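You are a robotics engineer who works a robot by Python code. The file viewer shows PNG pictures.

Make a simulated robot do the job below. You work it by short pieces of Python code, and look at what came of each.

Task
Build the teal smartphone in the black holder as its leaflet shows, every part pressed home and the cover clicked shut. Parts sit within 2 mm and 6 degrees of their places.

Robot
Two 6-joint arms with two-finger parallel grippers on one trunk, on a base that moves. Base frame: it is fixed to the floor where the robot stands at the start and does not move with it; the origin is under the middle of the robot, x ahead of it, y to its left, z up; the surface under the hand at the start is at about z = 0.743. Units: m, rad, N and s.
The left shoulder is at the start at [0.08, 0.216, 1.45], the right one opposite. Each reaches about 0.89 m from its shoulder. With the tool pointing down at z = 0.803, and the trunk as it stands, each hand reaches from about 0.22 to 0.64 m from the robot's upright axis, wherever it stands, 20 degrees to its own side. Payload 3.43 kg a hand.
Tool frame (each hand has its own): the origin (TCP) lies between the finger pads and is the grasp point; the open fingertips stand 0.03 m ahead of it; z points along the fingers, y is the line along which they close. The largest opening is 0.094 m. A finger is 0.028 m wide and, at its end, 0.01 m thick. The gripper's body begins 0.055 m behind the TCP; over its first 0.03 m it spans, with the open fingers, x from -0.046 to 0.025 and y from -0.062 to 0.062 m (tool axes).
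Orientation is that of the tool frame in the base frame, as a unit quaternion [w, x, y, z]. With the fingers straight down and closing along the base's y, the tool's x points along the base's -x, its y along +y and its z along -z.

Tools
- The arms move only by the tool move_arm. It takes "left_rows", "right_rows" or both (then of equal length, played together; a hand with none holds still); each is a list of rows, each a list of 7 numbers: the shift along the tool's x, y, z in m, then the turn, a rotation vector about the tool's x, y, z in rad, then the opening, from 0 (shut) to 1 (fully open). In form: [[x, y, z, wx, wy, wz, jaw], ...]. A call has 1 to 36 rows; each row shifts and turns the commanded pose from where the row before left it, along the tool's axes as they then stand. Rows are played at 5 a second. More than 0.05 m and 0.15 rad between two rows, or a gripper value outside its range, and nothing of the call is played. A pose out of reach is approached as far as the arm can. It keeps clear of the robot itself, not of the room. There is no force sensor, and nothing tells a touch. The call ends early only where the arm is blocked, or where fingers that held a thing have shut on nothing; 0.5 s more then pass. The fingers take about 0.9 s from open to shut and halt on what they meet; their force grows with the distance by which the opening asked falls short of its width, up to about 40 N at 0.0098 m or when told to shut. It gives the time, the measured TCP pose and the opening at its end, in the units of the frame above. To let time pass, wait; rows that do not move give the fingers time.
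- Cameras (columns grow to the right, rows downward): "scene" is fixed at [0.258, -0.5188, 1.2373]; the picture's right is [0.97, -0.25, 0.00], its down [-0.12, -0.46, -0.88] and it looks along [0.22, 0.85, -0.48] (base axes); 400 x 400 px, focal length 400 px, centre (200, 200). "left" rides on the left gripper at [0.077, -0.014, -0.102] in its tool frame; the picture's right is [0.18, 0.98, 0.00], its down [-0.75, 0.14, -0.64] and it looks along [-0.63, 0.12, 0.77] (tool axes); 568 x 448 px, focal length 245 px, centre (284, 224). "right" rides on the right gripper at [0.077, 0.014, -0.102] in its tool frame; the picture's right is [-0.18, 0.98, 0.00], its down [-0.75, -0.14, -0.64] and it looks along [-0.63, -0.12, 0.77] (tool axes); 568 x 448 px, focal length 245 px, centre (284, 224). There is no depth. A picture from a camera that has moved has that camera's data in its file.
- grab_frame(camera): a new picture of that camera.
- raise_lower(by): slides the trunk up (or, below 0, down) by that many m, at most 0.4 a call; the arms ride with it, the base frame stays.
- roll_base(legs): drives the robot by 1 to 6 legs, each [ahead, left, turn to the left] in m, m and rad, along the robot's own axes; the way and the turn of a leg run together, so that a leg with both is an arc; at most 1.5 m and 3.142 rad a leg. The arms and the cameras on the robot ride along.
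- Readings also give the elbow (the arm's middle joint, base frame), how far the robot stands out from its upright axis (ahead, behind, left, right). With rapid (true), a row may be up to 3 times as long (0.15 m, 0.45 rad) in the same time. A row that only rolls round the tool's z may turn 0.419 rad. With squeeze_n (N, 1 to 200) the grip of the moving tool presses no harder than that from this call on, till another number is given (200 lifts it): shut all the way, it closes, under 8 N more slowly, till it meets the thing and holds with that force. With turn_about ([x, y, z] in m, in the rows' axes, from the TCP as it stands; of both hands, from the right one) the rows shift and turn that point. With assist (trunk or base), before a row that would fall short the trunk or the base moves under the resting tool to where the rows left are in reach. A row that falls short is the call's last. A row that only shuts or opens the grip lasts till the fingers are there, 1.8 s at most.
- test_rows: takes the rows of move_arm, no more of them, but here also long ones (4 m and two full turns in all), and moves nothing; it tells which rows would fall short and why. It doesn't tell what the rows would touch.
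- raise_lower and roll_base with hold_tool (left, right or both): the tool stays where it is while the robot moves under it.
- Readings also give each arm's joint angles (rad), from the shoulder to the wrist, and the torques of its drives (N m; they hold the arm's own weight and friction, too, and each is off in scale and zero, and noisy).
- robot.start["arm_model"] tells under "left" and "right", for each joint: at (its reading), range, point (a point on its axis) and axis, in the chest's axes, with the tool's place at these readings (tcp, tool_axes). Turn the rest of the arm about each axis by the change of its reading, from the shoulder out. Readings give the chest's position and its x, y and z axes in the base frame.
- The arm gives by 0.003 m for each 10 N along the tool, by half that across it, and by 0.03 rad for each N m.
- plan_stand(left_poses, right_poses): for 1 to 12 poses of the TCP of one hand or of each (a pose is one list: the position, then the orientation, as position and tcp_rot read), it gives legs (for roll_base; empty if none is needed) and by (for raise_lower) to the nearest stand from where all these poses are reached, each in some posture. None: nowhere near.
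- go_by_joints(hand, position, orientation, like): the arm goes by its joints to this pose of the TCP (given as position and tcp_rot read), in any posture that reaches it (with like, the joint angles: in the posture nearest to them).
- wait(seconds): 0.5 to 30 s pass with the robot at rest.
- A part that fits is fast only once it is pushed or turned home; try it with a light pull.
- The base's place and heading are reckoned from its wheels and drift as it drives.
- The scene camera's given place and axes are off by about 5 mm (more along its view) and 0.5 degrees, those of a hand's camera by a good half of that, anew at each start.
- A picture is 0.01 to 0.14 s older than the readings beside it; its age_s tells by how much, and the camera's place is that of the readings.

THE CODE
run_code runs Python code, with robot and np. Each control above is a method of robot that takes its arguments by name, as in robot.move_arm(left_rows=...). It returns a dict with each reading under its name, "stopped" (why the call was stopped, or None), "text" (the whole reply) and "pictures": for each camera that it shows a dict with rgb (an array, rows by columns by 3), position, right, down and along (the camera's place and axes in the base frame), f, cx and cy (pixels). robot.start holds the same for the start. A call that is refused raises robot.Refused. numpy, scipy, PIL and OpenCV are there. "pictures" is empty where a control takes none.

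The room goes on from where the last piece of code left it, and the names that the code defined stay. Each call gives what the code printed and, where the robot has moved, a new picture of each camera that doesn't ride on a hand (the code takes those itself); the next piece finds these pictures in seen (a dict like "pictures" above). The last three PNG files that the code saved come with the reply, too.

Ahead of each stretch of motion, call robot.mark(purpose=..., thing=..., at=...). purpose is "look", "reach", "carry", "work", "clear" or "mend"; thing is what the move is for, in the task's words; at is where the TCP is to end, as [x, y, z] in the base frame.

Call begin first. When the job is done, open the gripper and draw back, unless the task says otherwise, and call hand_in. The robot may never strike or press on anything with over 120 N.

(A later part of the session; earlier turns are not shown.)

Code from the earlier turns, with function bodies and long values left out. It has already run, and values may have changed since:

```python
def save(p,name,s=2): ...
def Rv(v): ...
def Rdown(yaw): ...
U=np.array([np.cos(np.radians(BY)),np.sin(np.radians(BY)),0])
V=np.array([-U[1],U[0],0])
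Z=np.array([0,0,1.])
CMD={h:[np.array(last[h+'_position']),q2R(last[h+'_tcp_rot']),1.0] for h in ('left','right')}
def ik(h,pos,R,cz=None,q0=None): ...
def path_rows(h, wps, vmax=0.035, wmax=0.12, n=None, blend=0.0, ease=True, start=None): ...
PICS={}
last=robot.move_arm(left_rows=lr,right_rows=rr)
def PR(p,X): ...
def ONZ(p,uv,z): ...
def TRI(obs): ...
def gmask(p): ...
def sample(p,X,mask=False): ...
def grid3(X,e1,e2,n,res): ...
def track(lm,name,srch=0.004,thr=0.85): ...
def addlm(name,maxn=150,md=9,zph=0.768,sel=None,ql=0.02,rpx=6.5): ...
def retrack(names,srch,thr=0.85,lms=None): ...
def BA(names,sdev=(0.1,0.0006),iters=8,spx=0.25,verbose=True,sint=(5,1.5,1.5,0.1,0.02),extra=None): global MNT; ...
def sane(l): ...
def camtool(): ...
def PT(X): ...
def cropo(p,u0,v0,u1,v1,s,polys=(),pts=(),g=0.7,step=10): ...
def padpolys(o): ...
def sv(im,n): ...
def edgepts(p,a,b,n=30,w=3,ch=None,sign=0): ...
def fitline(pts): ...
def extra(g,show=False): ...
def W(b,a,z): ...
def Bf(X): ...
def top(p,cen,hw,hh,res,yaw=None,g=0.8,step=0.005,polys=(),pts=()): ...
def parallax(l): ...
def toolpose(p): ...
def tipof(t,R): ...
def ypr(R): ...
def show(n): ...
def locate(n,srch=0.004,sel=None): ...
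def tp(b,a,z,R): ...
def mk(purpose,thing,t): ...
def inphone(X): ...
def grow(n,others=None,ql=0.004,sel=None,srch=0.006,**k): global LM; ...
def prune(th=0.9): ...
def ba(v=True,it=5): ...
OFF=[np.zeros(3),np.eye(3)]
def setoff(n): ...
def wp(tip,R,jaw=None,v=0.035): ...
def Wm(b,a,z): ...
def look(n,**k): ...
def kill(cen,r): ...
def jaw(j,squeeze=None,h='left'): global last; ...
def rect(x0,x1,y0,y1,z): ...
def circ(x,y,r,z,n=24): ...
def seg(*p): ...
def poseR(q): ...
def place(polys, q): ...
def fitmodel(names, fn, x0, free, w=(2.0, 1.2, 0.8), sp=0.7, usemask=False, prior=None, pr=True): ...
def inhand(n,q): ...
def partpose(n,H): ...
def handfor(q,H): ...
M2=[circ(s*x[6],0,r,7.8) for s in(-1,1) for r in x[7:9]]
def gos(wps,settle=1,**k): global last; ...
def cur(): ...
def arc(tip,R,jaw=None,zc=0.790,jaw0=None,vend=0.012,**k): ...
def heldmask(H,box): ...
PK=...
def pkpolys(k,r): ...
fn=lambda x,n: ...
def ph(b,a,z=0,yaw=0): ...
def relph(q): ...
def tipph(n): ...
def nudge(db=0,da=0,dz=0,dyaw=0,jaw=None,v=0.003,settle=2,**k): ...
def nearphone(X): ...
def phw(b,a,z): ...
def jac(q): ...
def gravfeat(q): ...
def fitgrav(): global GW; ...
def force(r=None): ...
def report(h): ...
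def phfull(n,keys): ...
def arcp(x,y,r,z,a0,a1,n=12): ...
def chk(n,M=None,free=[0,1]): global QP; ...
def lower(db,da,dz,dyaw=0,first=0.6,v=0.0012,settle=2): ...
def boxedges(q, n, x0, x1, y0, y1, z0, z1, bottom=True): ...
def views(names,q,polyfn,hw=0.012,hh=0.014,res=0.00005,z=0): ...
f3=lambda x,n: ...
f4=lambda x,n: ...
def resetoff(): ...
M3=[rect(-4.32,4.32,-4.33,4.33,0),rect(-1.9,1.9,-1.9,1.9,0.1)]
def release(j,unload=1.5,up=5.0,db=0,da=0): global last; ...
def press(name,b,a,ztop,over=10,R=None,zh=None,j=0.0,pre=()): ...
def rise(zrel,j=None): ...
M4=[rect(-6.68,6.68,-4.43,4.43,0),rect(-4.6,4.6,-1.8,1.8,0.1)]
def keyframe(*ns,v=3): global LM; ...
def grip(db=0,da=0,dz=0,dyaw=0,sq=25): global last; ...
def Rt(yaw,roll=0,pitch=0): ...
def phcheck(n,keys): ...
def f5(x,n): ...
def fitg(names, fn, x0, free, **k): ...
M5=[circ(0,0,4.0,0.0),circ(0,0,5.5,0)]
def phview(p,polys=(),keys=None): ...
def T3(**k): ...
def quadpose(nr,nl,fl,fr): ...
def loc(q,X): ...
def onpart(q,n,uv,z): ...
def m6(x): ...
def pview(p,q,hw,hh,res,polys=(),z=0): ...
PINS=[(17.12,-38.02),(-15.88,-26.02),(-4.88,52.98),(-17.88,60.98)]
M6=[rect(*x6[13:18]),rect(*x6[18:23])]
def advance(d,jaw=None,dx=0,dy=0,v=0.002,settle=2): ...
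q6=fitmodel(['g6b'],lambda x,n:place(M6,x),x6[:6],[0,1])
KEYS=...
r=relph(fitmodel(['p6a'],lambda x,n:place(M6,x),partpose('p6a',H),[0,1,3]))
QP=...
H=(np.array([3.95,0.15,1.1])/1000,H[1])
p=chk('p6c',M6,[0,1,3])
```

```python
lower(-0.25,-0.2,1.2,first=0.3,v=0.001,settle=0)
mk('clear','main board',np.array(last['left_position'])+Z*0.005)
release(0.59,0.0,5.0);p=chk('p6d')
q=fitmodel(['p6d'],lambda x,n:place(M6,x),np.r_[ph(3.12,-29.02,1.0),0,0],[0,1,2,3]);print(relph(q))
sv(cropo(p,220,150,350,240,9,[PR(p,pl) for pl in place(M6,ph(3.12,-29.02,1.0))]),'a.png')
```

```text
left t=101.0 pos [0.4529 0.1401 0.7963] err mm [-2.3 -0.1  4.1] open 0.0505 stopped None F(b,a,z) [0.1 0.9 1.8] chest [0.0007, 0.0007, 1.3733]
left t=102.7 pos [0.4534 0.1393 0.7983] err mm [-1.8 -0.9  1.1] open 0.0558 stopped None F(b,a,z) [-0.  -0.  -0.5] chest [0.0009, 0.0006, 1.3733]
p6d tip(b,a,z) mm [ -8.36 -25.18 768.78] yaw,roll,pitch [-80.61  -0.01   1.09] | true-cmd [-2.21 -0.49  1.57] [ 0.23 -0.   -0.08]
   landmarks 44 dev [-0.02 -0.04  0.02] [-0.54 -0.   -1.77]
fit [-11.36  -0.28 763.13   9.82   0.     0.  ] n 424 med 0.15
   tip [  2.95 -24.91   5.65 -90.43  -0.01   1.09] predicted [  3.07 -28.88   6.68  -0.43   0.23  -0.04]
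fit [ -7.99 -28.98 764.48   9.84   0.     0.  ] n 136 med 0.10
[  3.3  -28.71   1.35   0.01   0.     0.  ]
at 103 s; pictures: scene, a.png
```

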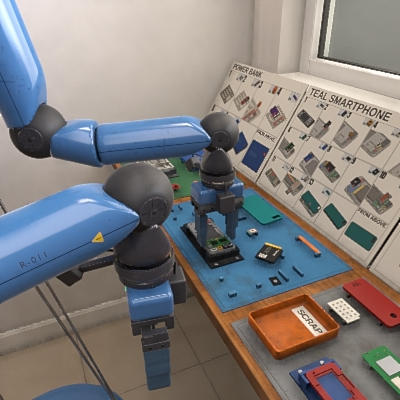

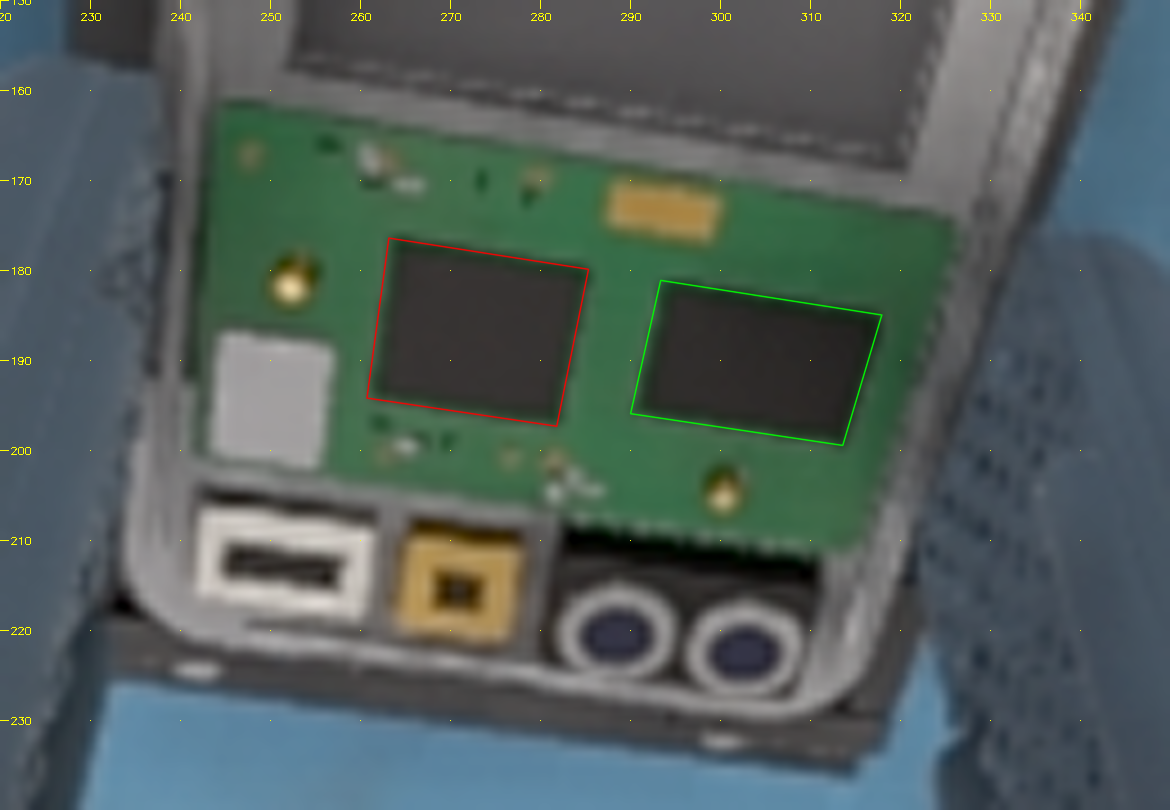

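```python
def press(name,b,a,ztop,over=10,R=None,zh=7.5,j=0.0,hold=4):
    global last
    R=Rdown(QP[3]) if R is None else R
    j0=CMD['left'][2];jm=j if abs(j0-j)<0.02 else j+0.06
    rows,end=path_rows('left',[wp(phw(b,a,zh),R,jm,0.012)],ease=False)
    rows+=[[0,0,0,0,0,0,j]];end[2]=j
    r2,end=path_rows('left',[wp(phw(b,a,ztop-over),R,j,0.003)],start=end,ease=False)
    last=robot.move_arm(left_rows=rows+r2+[[0,0,0,0,0,0,j]]*hold,squeeze_n=10);CMD['left']=end;report('left')
    if last['stopped']: print(last['text'])
    return chk(name)
mk('work','main board',phw(1,-27,32));HM=[]
p=press('p6e',1,-27,2.4,over=9.5,R=Rt(QP[3]-90,0.5,0))
sv(np.hstack([cropo(PICS['M'],408,100,460,150,12),cropo(PICS['g6a'],375,0,455,40,15)[:, :900]]),'a.png')
sv(np.hstack([top(PICS[n],Wm(136,170,743.4),0.018,0.025,0.00008) for n in ['M','g6a','L0']]),'b.png')
```

```text
left t=108.4 pos [0.4515 0.1373 0.7965] err mm [-2.  -1.  12.8] open 0.0002 stopped None F(b,a,z) [-2.4  2.3 19.2] chest [-0.0036, -0.001, 1.3744]
p6e tip(b,a,z) mm [ -9.6  -26.8  765.68] yaw,roll,pitch [-80.03   0.72   0.22] | true-cmd [-1.8  -0.12 11.95] [ 0.25 -0.18  0.35]
   landmarks 60 dev [ 0.1   0.01 -0.  ] [-0.91  0.13  0.39]
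fit [-11.32  -0.23 763.13   9.81   0.     0.  ] n 351 med 0.10
   tip [  1.67 -26.57   2.55 -89.84   0.72   0.22] predicted [  1.81 -30.53   3.64   0.16  -0.64  -0.77]
at 108 s; pictures: scene, a.png, b.png
```

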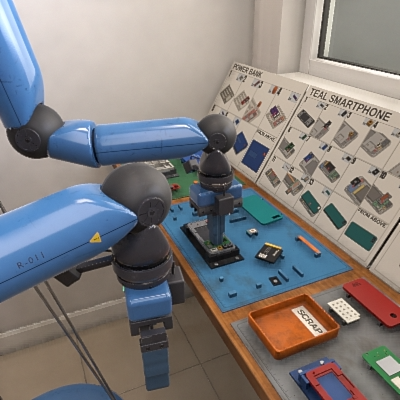

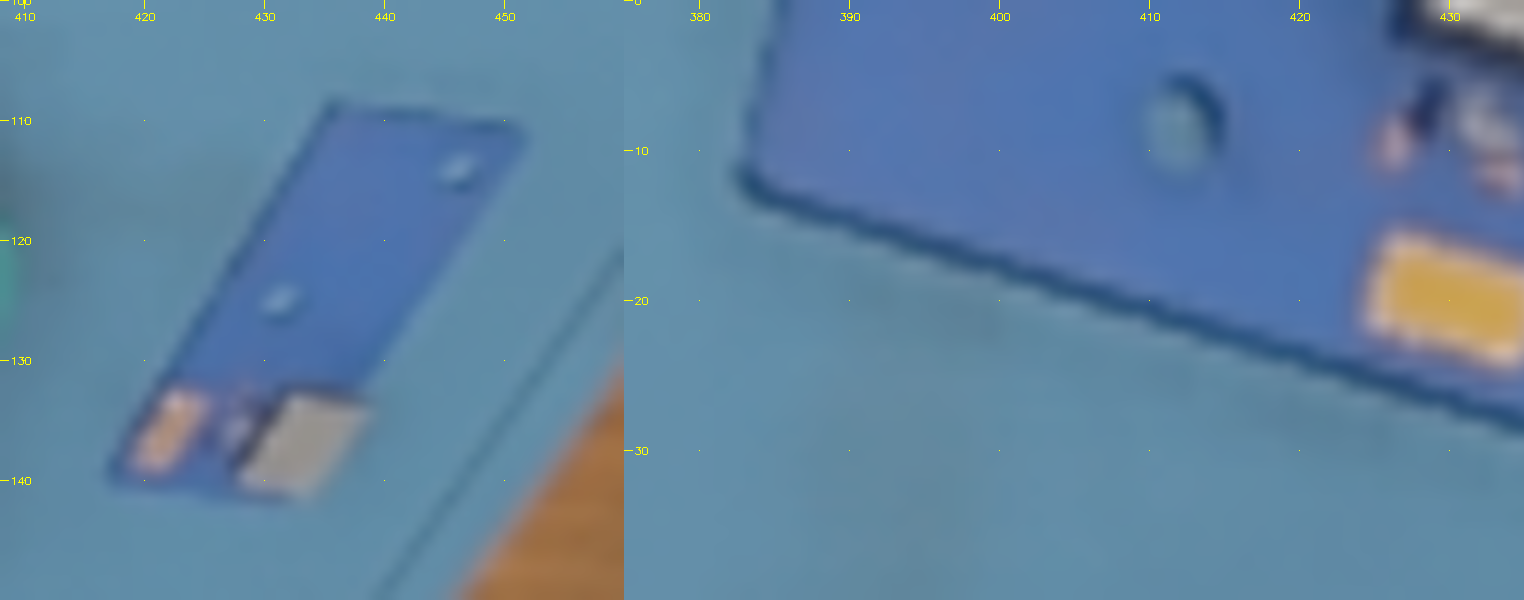

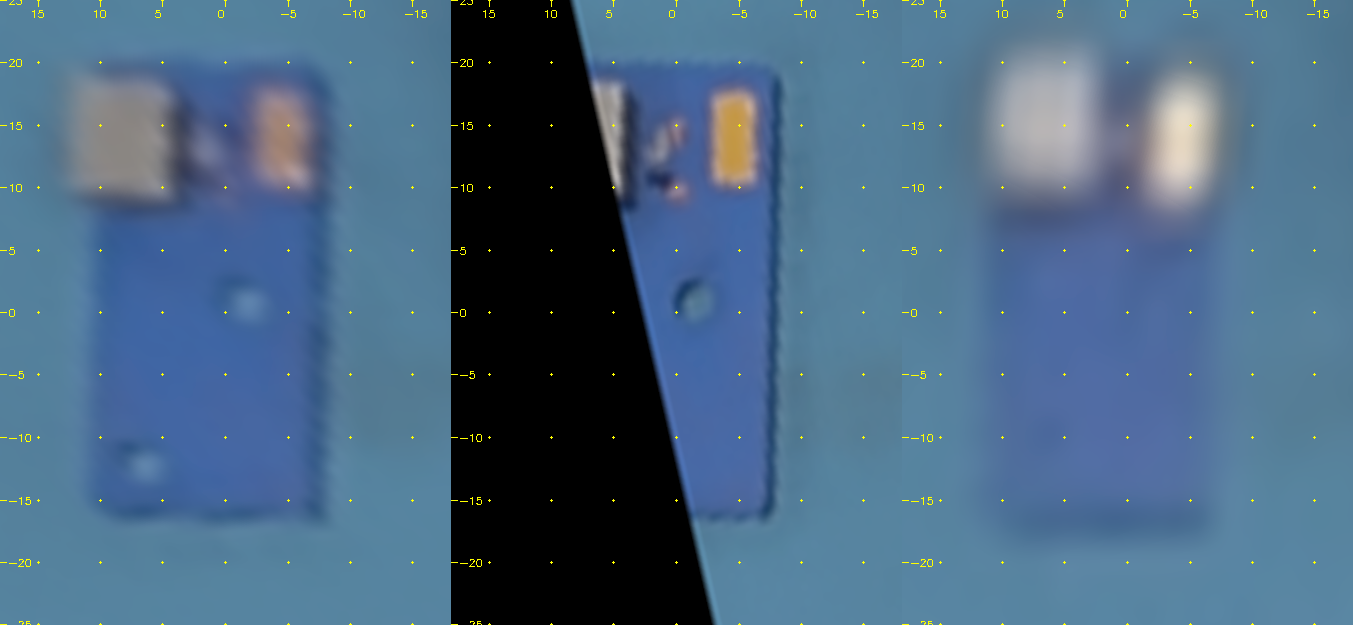

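```python
q7=np.array([137.7,171.5,743.4,9.0,0,0]);H=(np.array([4,0,-3.5])/1000,np.eye(3))
tip,R=handfor(q7,H);mk('reach','blue charging board',tip+Z*0.026);print(ik('left',tip+Z*0.026,R))
OFF0=(U*-2.5+V*-0.3+Z*2.3)/1000
rise(9)
arc(tip,R,0.27,zc=0.780,vend=0.009,settle=2,wmax=0.135)
p=look('g7a');keyframe('g7a',v=1);save(p,'a.png')
sv(np.hstack([pview(PICS[n],q7,0.016,0.025,0.00007) for n in ['M','g6a','g7a']]),'b.png')
```

```text
(array([ 0.29,  0.46,  0.  ,  0.95,  0.  , -1.41, -0.13]), np.float64(0.0), np.float64(0.6))
left t=109.4 pos [0.451  0.1365 0.8028] err mm [-2.5 -1.8  3. ] open 0.0002 stopped None F(b,a,z) [-0.2  0.1  1. ] chest [-0.0014, -0.0011, 1.3746]
left t=113.4 pos [0.5589 0.3585 0.7767] err mm [-3.4  0.1  2.1] open 0.0257 stopped None F(b,a,z) [-0.4 -0.1  0.6] chest [-0.001, -0.0009, 1.3747]
g7a tip(b,a,z) mm [133.04 171.95 747.31] yaw,roll,pitch [ 8.86 -0.    0.08] | true-cmd [-3.16  0.1   2.71] [0.06 0.13 0.02]
   landmarks 24 dev [-0.06  0.08 -0.15] [-0.7  -1.05  1.62]
K [244.9008 283.9954 223.9859   0.       0.    ] +- [0.0199 0.0471 0.0482 0.     0.    ]
mount deg [ 0.14 -0.13  0.13] +- [0.05 0.05 0.03] mm [ 0.91 -1.17  0.05] +- [0.16 0.25 0.47]
g7a 50 med px 0.14 [-0.06  0.05 -0.13] [-0.68 -0.88  1.24]
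g7a tip(b,a,z) mm [133.17 172.11 746.98] yaw,roll,pitch [ 8.88 -0.01  0.05] | true-cmd [-3.03  0.26  2.38] [0.07 0.1  0.04]
at 113 s; pictures: scene, a.png, b.png
```

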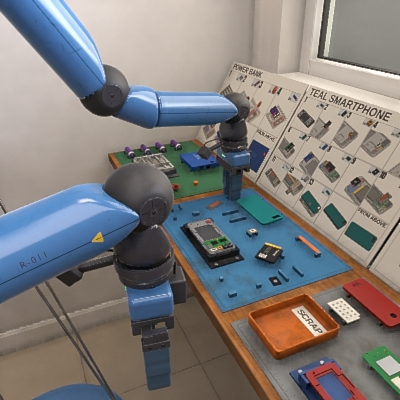

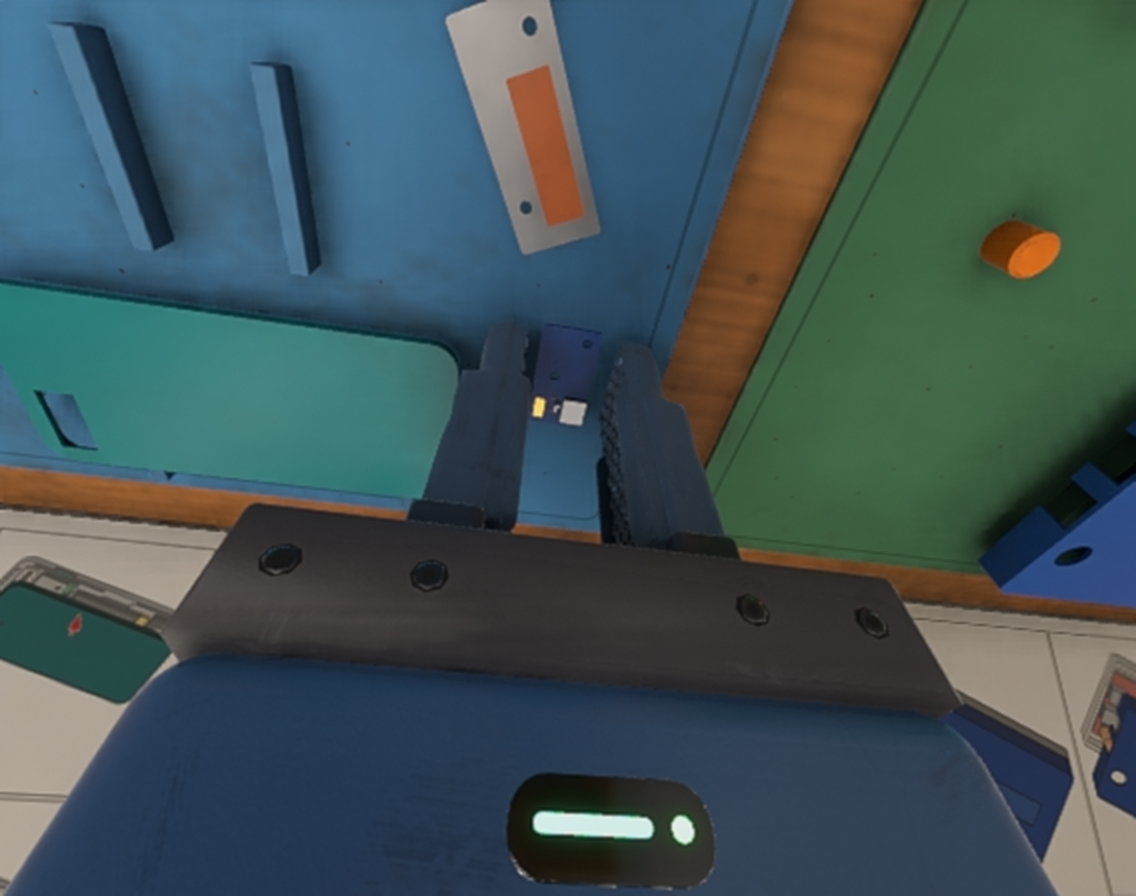

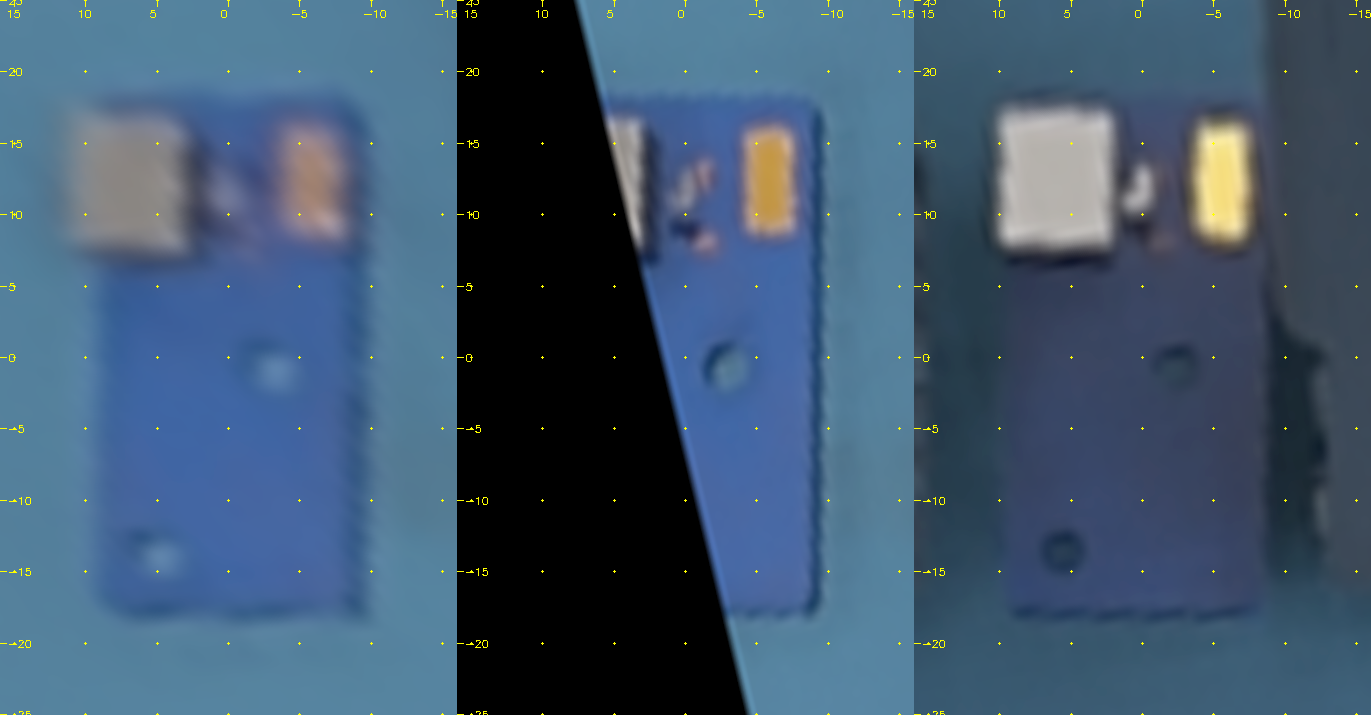

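```python
q7=np.r_[Bf(place([np.array([[0.37,0.52,0]])],q7)[0][0])*1000,9.0,0,0]
def m7(x): return [rect(*x[6:10],0.8),rect(*x[10:14],2.0)]
x7=fitmodel(['g7a'],lambda x,n:place(m7(x),x),np.r_[q7,7.3,15.4,-8.05,-4.15,6.0,15.7,1.26,9.14],range(6,14),w=(1,0.8),sp=0.4)
HO7=[circ(-14,5,1.5,0,12),circ(-1,-3,1.5,0,12)];M7=m7(x7);kill(Wm(*q7[:3]),0.024)
lower(0,0,5.2,v=0.002);p=look('g7b');q=fitmodel(['g7b'],lambda x,n:place(M7,x),q7,[0,1]);print(inhand('g7b',q)[0]*1000)
```

```text
fit [138.08 172.02 743.4    9.     0.     0.     7.6   15.11  -7.79  -4.46   6.17  15.34   1.46   9.03] n 136 med 0.06
left t=114.6 pos [0.5593 0.3585 0.7738] err mm [-3.   0.1  4.4] open 0.0257 stopped None F(b,a,z) [0.5 0.2 0.1] chest [-0.0011, -0.0009, 1.3747]
g7b tip(b,a,z) mm [133.47 172.17 742.36] yaw,roll,pitch [ 8.87 -0.02  0.03] | true-cmd [-2.73  0.32  2.96] [0.05 0.08 0.03]
   landmarks 38 dev [-0.02  0.   -0.06] [ 0.57  0.86 -1.49]
fit [138.09 172.01 743.4    9.     0.     0.  ] n 64 med 0.05
[ 4.6173 -0.0923  1.0414]
at 115 s; pictures: scene
```

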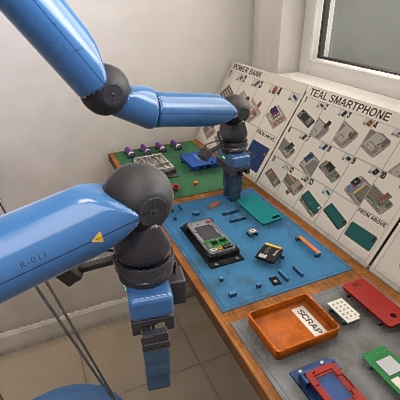

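```python
grip(dz=-0.8,sq=14);p=look('g7c')
M7h=[M7[1],seg([7.6,-6,0.8],[7.6,-4.46,0.8],[15.1,-4.46,0.8])]
q=fitmodel(['g7c'],lambda x,n:place(M7h,x),q7,[0,1]);print(inhand('g7c',q)[0]*1000)
print(fitmodel(['g7a','g7b','g6a'],lambda x,n:place(M7[:1],x),q7,[0,1,2]))
sv(np.hstack([cropo(PICS[n],250,155,320,225,10,[PR(PICS[n],pl) for pl in place(M7+HO7,q7)],g=0.5) for n in('g7b','g7c')]),'a.png')
```

```text
left t=116.1 pos [0.5591 0.3573 0.7726] err mm [-3.2 -1.1  4. ] open 0.0178 stopped None F(b,a,z) [-0.5 -0.   3.5] chest [-0.0014, -0.0011, 1.3747]
g7c tip(b,a,z) mm [133.53 171.34 742.37] yaw,roll,pitch [ 8.84 -0.05  0.05] | true-cmd [-2.67 -0.5   3.77] [0.02 0.09 0.  ]
   landmarks 40 dev [ 0.    0.06 -0.04] [-1.03  0.46 -1.56]
fit [138.62 171.35 743.4    9.     0.     0.  ] n 46 med 0.09
[5.0857 0.0807 1.0388]
fit [139.04 172.07 742.07   9.     0.     0.  ] n 75 med 0.06
[139.0431 172.0689 742.0669   9.       0.       0.    ]
at 116 s; pictures: scene, a.png
```

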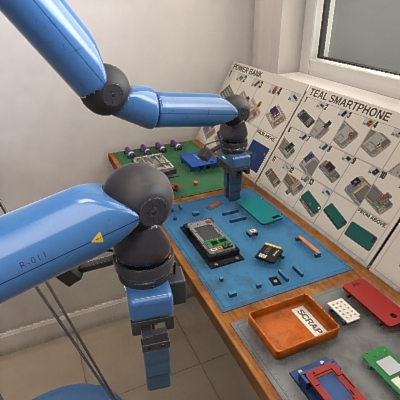

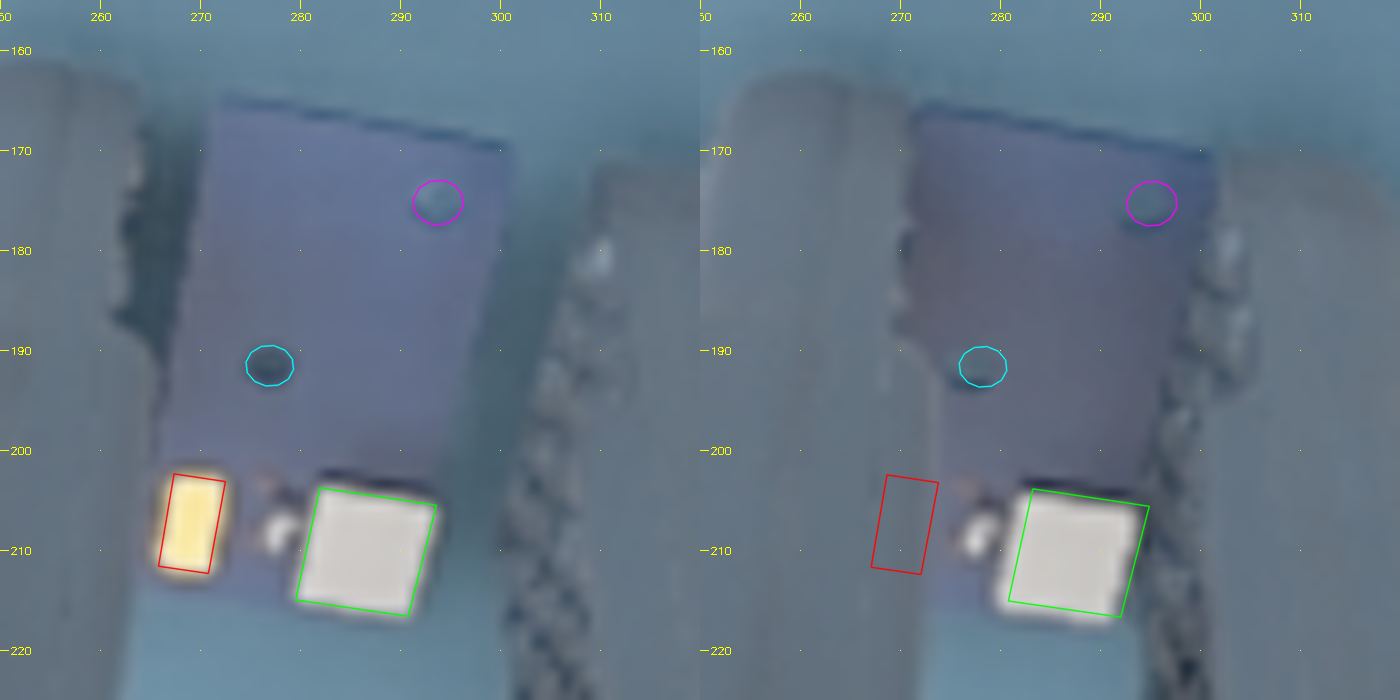

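```python
H=(np.array([4.88,0.1,1.4])/1000,np.eye(3));HM=heldmask(H,[-19,19,-10,10,-1,2])
OFF0=(U*-2.5+V*-0.4+Z*2.2)/1000;resetoff();OFF[1]=Rv(np.radians([-0.1,0,0.1]))
tip,R=handfor(ph(-3.88,55.98,1.1+6.5),H);mk('carry','blue charging board',tip+Z*0.025)
arc(tip,R,zc=0.781,vend=0.006,settle=2)
p=chk('p7a',M7h)
sv(cropo(p,240,140,330,225,10,[PR(p,pl) for pl in place(M7+HO7,partpose('p7a',H))+place([circ(*c,1.1,4) for c in PINS[2:]],QP)],g=0.5),'a.png');sv(phview(p),'b.png')
```

```text
left t=118.9 pos [0.4283 0.2189 0.7999] err mm [-1.8  0.7  2.8] open 0.0176 stopped None F(b,a,z) [-0.6 -0.3  0.3] chest [-0.0011, -0.0009, 1.3747]
p7a tip(b,a,z) mm [-19.27  56.03 769.25] yaw,roll,pitch [ 9.98 -0.13 -0.07] | true-cmd [-1.58 -0.01  2.12] [-0.22 -0.09  0.27]
   landmarks 112 dev [0.09 0.18 0.05] [-0.68 -0.58 -0.3 ]
fit [-11.33  -0.1  763.13   9.74   0.     0.  ] n 367 med 0.15
   tip [-7.9  56.13  6.12  0.25 -0.13 -0.07] predicted [-3.02 56.26  7.53  0.25 -0.13 -0.07]
   seen [-3.14 56.2   7.53  0.25 -0.13 -0.07]
at 119 s; pictures: scene, a.png, b.png
```

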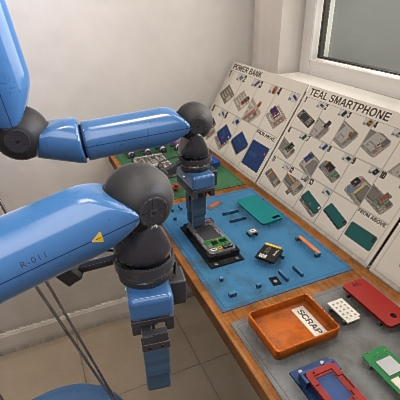

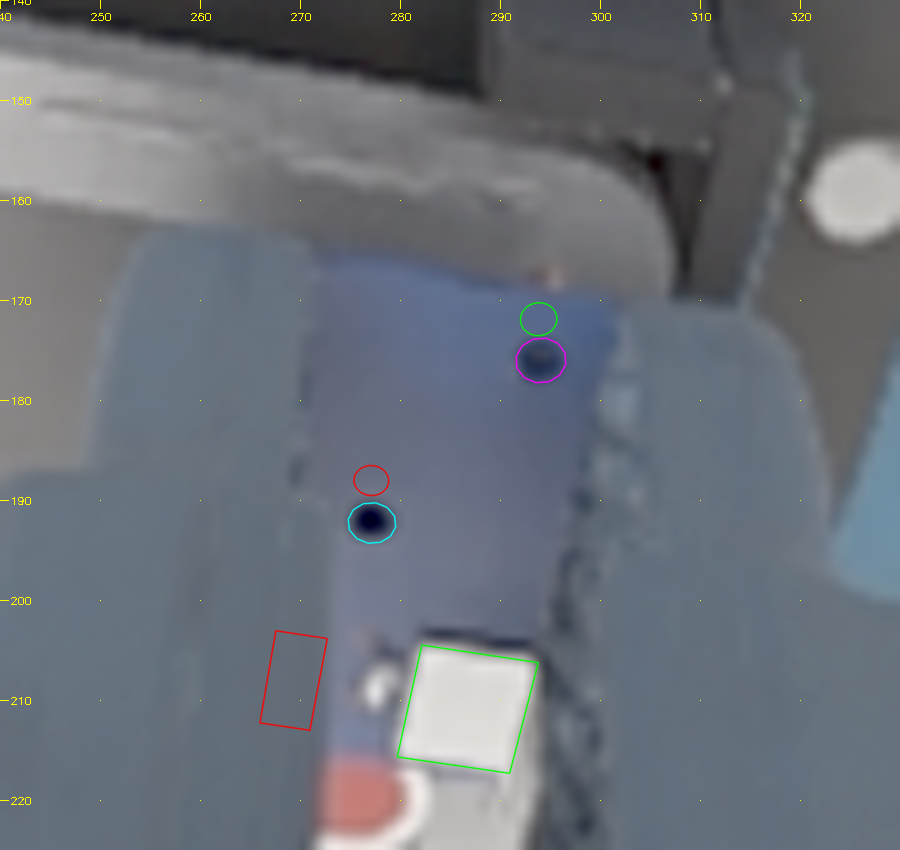

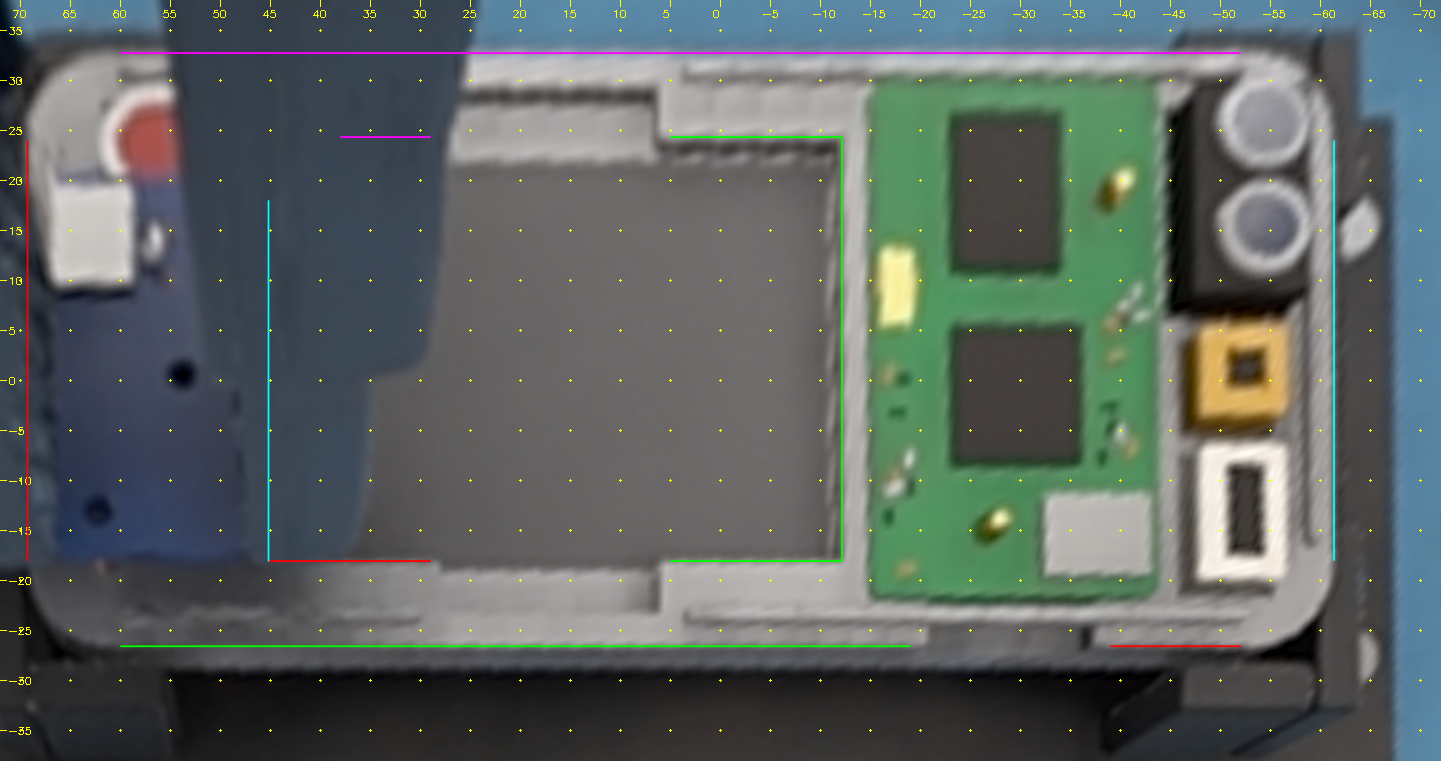

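```python
nudge(-0.45,-0.1,-1.7,v=0.001);p=chk('p7b',M7h)
```

```text
left t=119.8 pos [0.4272 0.2178 0.7972] err mm [-2.5 -0.2  1.8] open 0.0176 stopped None F(b,a,z) [ 0.3 -0.4 -0.6] chest [-0.001, -0.0009, 1.3747]
p7b tip(b,a,z) mm [-19.69  55.21 767.5 ] yaw,roll,pitch [ 9.97 -0.14 -0.08] | true-cmd [-1.56 -0.73  2.07] [-0.23 -0.1   0.26]
   landmarks 112 dev [-0.03  0.08  0.02] [ 0.11  0.18 -0.47]
fit [-11.34  -0.1  763.13   9.74   0.     0.  ] n 363 med 0.15
   tip [-8.31 55.31  4.37  0.22 -0.14 -0.08] predicted [-3.43 55.43  5.78  0.22 -0.14 -0.08]
   seen [-3.53 55.35  5.78  0.22 -0.14 -0.08]
at 120 s; pictures: scene
```

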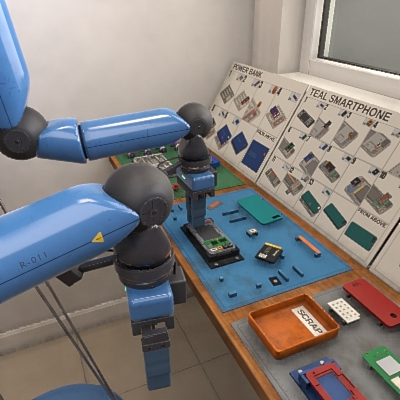

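```python
lower(-0.35,0.4,2.3,first=0.1,v=0.001);p=chk('p7c',M7h)
sv(cropo(p,240,140,330,225,10,[PR(p,pl) for pl in place(M7,partpose('p7c',H))],g=0.5),'a.png')
```

```text
left t=121.1 pos [0.4269 0.218  0.7955] err mm [-2.4 -0.4  2.4] open 0.0176 stopped None F(b,a,z) [-0.2  0.3  0.2] chest [-0.0012, -0.0009, 1.3747]
p7c tip(b,a,z) mm [-20.5   55.83 765.03] yaw,roll,pitch [ 9.97 -0.13 -0.06] | true-cmd [-2.02 -0.51  1.9 ] [-0.22 -0.08  0.26]
   landmarks 109 dev [0.   0.05 0.01] [-1.05 -0.26  0.19]
fit [-11.33  -0.11 763.13   9.76   0.     0.  ] n 340 med 0.15
   tip [-9.11 55.95  1.9   0.21 -0.13 -0.06] predicted [-4.23 56.07  3.31  0.21 -0.13 -0.06]
   seen [-4.31 55.97  3.31  0.21 -0.13 -0.06]
at 121 s; pictures: scene, a.png
```

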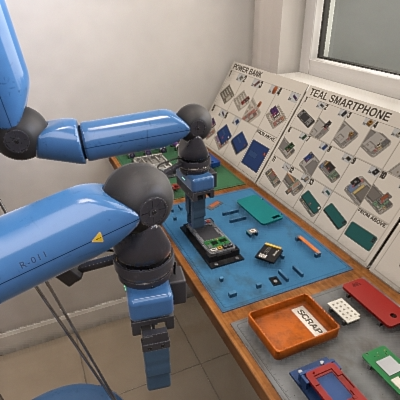

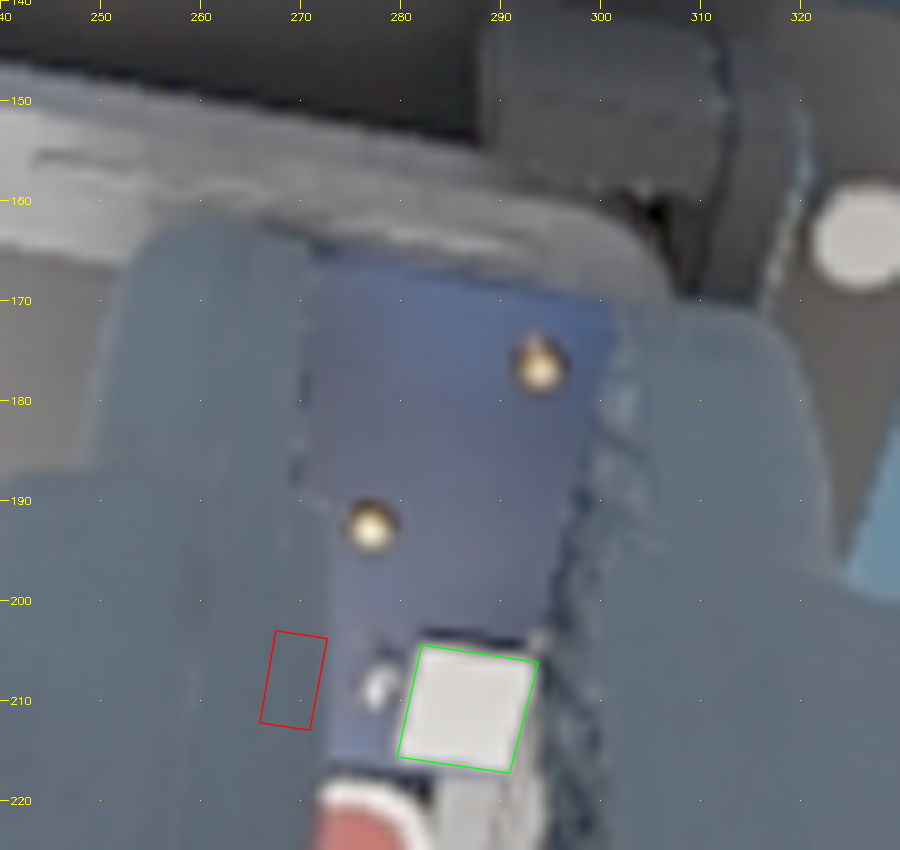

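```python
mk('clear','blue charging board',np.array(last['left_position'])+Z*0.005)
release(0.245,0.1,5.0);p=chk('p7d')
q=fitmodel(['p7d'],lambda x,n:place(M7h,x),np.r_[ph(-3.88,55.98,1.15),0,0],[0,1]);r=relph(q);print(r)
sv(cropo(p,240,140,330,225,10,[PR(p,pl) for pl in place(M7,ph(-3.88,55.98,1.15))],g=0.5),'a.png')
if abs(r[0]+3.9)<0.6:
    mk('work','blue charging board',phw(13.5,56.5,33));HM=[]
    p=press('p7e',13.5,56.5,3.3,over=9,R=Rt(QP[3],0,0))
sv(np.hstack([top(PICS[n],Wm(79,-95,756.5),0.04,0.042,0.00016) for n in ['D0','D1','g2a']]),'b.png')
sv(np.hstack([top(PICS[n],Wm(79,-95,756.5),0.04,0.042,0.00016) for n in ['g2b','p6a','p5a']]),'c.png')
```

```text
left t=123.2 pos [0.4272 0.2178 0.8008] err mm [-2.1 -0.6  2.6] open 0.0234 stopped None F(b,a,z) [ 0.2  0.6 -0. ] chest [-0.0011, -0.0009, 1.3747]
p7d tip(b,a,z) mm [-21.27  56.24 770.22] yaw,roll,pitch [ 9.98 -0.12 -0.03] | true-cmd [-2.79 -0.1   1.99] [-0.22 -0.05  0.27]
   landmarks 116 dev [0.13 0.09 0.  ] [-1.1  -0.4  -1.28]
fit [-11.29   0.4  763.13   9.74   0.     0.  ] n 337 med 0.15
   tip [-9.94 55.84  7.09  0.24 -0.12 -0.03] predicted [-5.06 55.96  8.5   0.24 -0.12 -0.03]
fit [-15.29  56.82 764.28   9.74   0.     0.  ] n 50 med 0.10
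[-3.96 56.41  1.15  0.    0.    0.  ]
left t=126.6 pos [0.4495 0.2207 0.7974] err mm [-2.4 -2.5 12.2] open 0.0 stopped None F(b,a,z) [-0.5  0.7 17.2] chest [-0.0022, -0.0014, 1.3739]
p7e tip(b,a,z) mm [  2.82  55.84 766.74] yaw,roll,pitch [ 9.88  0.07 -0.23] | true-cmd [-1.85 -1.47 11.51] [ 0.01 -0.22  0.25]
   landmarks 119 dev [0.09 0.12 0.05] [-0.61  0.17 -0.68]
fit [-11.37   0.43 763.13   9.71   0.     0.  ] n 446 med 0.15
   tip [14.2  55.41  3.61  0.18  0.07 -0.23] predicted [19.07 55.52  5.03  0.18  0.07 -0.23]
at 127 s; pictures: scene, a.png, b.png, c.png
```

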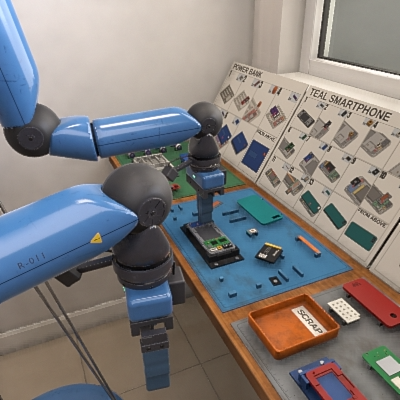

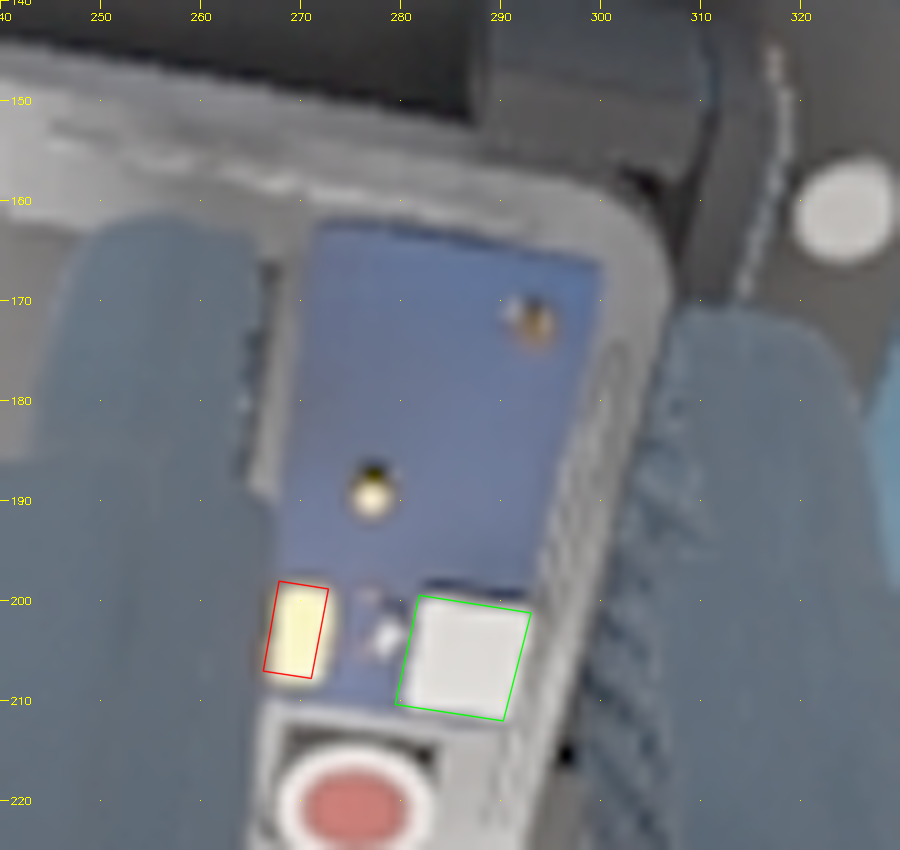

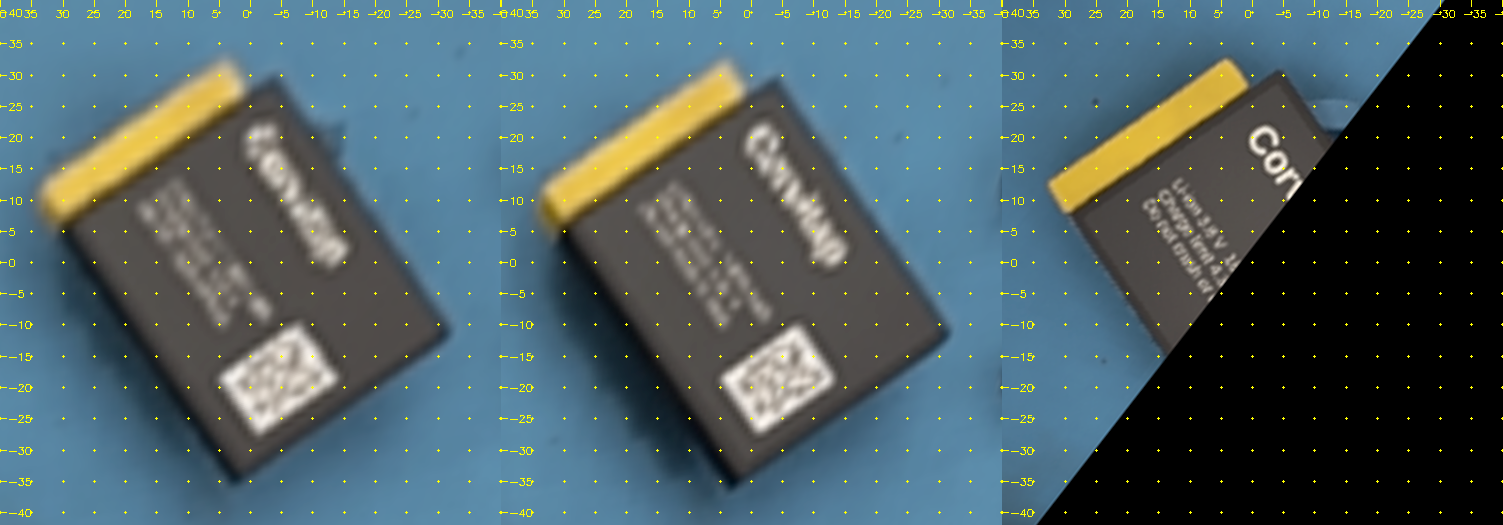

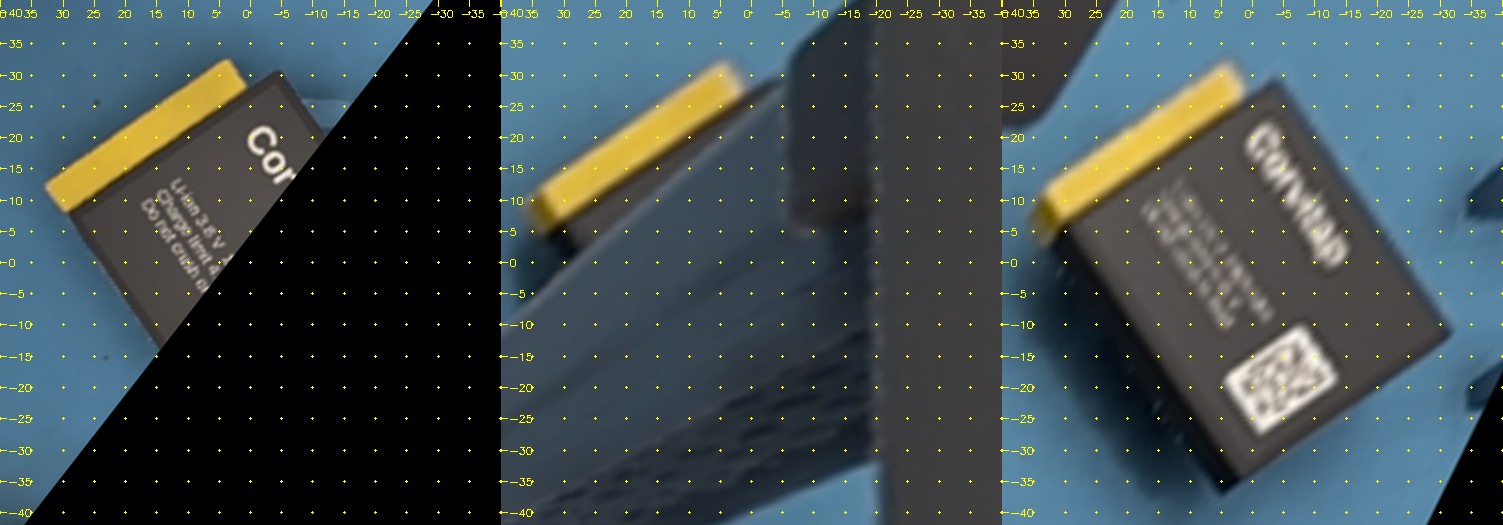

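```python
q80=np.array([79.5,-94.8,756.3,44.7,0,0])
def m8(x): # x6 half length, x7 half width, x8 start of yellow, x9 notch side
    return [seg([x[8],x[9],0],[x[6],x[9],0],[x[6],x[7],0],[x[8],x[7],0],[x[8],x[9],0]),seg([x[8],-x[7],0],[-x[6],-x[7],0]),rect(*x[10:14],0.1)]
x8=np.r_[q80,28.3,20.9,22.9,-14.7,-24.5,-12.5,-0.7,15.3]
x8=fitmodel(['D0','D1','g2a','g2b','p5a','M','p7a'],lambda x,n:place(m8(x)[:1 if n[:2]=='g2' else 3],x),x8,[0,1,2,3,4,5,7,8,9,10,11,12,13],usemask=True,w=(1.5,1,0.8))
B8=lambda x:[rect(-x[6],x[6],-x[7],x[7],0),rect(-x[6],x[6],-x[7],x[7],-5.5)]
sv(np.hstack([pview(PICS[n],x8,0.027,0.036,0.00011,place(m8(x8)+B8(x8),x8)) for n in ['D1','p5a','p2a']]),'a.png')
H=(np.array([0,0,-3.5])/1000,np.eye(3));q=x8[:6].copy();q[4:]=0
tip,R=handfor(q,H);mk('reach','battery',tip+Z*0.024)
OFF0=(U*-2.4+V*-1.0+Z*2.3)/1000
rise(9)
arc(tip,R,0.53,zc=0.780,vend=0.009,settle=2)
p=look('g8a');keyframe('g8a',v=1);save(p,'b.png')
sv(pview(p,x8,0.032,0.04,0.00007,place(m8(x8)+B8(x8),x8)),'c.png')
```

```text
fit [ 79.98 -94.82 755.86  44.32   0.15   0.1   28.3   20.7   22.45 -15.19 -24.14 -13.23  -0.67  14.61] n 1165 med 0.10
left t=127.5 pos [0.4472 0.223  0.8032] err mm [-4.7 -0.2  3.4] open 0.0 stopped None F(b,a,z) [-0.1 -0.2  0.5] chest [-0.0008, -0.0005, 1.3754]
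left t=129.9 pos [0.5519 0.0862 0.7908] err mm [-2.1 -1.2  3.7] open 0.0487 stopped None F(b,a,z) [-0.4  0.3  0.5] chest [0.0002, 0.0007, 1.3745]
g8a tip(b,a,z) mm [ 80.27 -94.55 760.56] yaw,roll,pitch [44.13 -0.1  -0.01] | true-cmd [-2.11 -0.73  3.5 ] [ 0.02 -0.03 -0.03]
   landmarks 53 dev [-0.04  0.06 -0.05] [0.14 0.62 0.57]
K [244.9009 283.9919 223.9852   0.       0.    ] +- [0.0199 0.0467 0.048  0.     0.    ]
mount deg [ 0.14 -0.13  0.13] +- [0.05 0.05 0.03] mm [ 0.89 -1.16  0.09] +- [0.16 0.24 0.47]
g8a 89 med px 0.09 [-0.03  0.01 -0.05] [0.03 0.57 0.47]
g8a tip(b,a,z) mm [ 80.26 -94.57 760.51] yaw,roll,pitch [44.13 -0.12 -0.05] | true-cmd [-2.12 -0.75  3.45] [ 0.03 -0.07 -0.03]
at 130 s; pictures: scene, a.png, b.png, c.png
```

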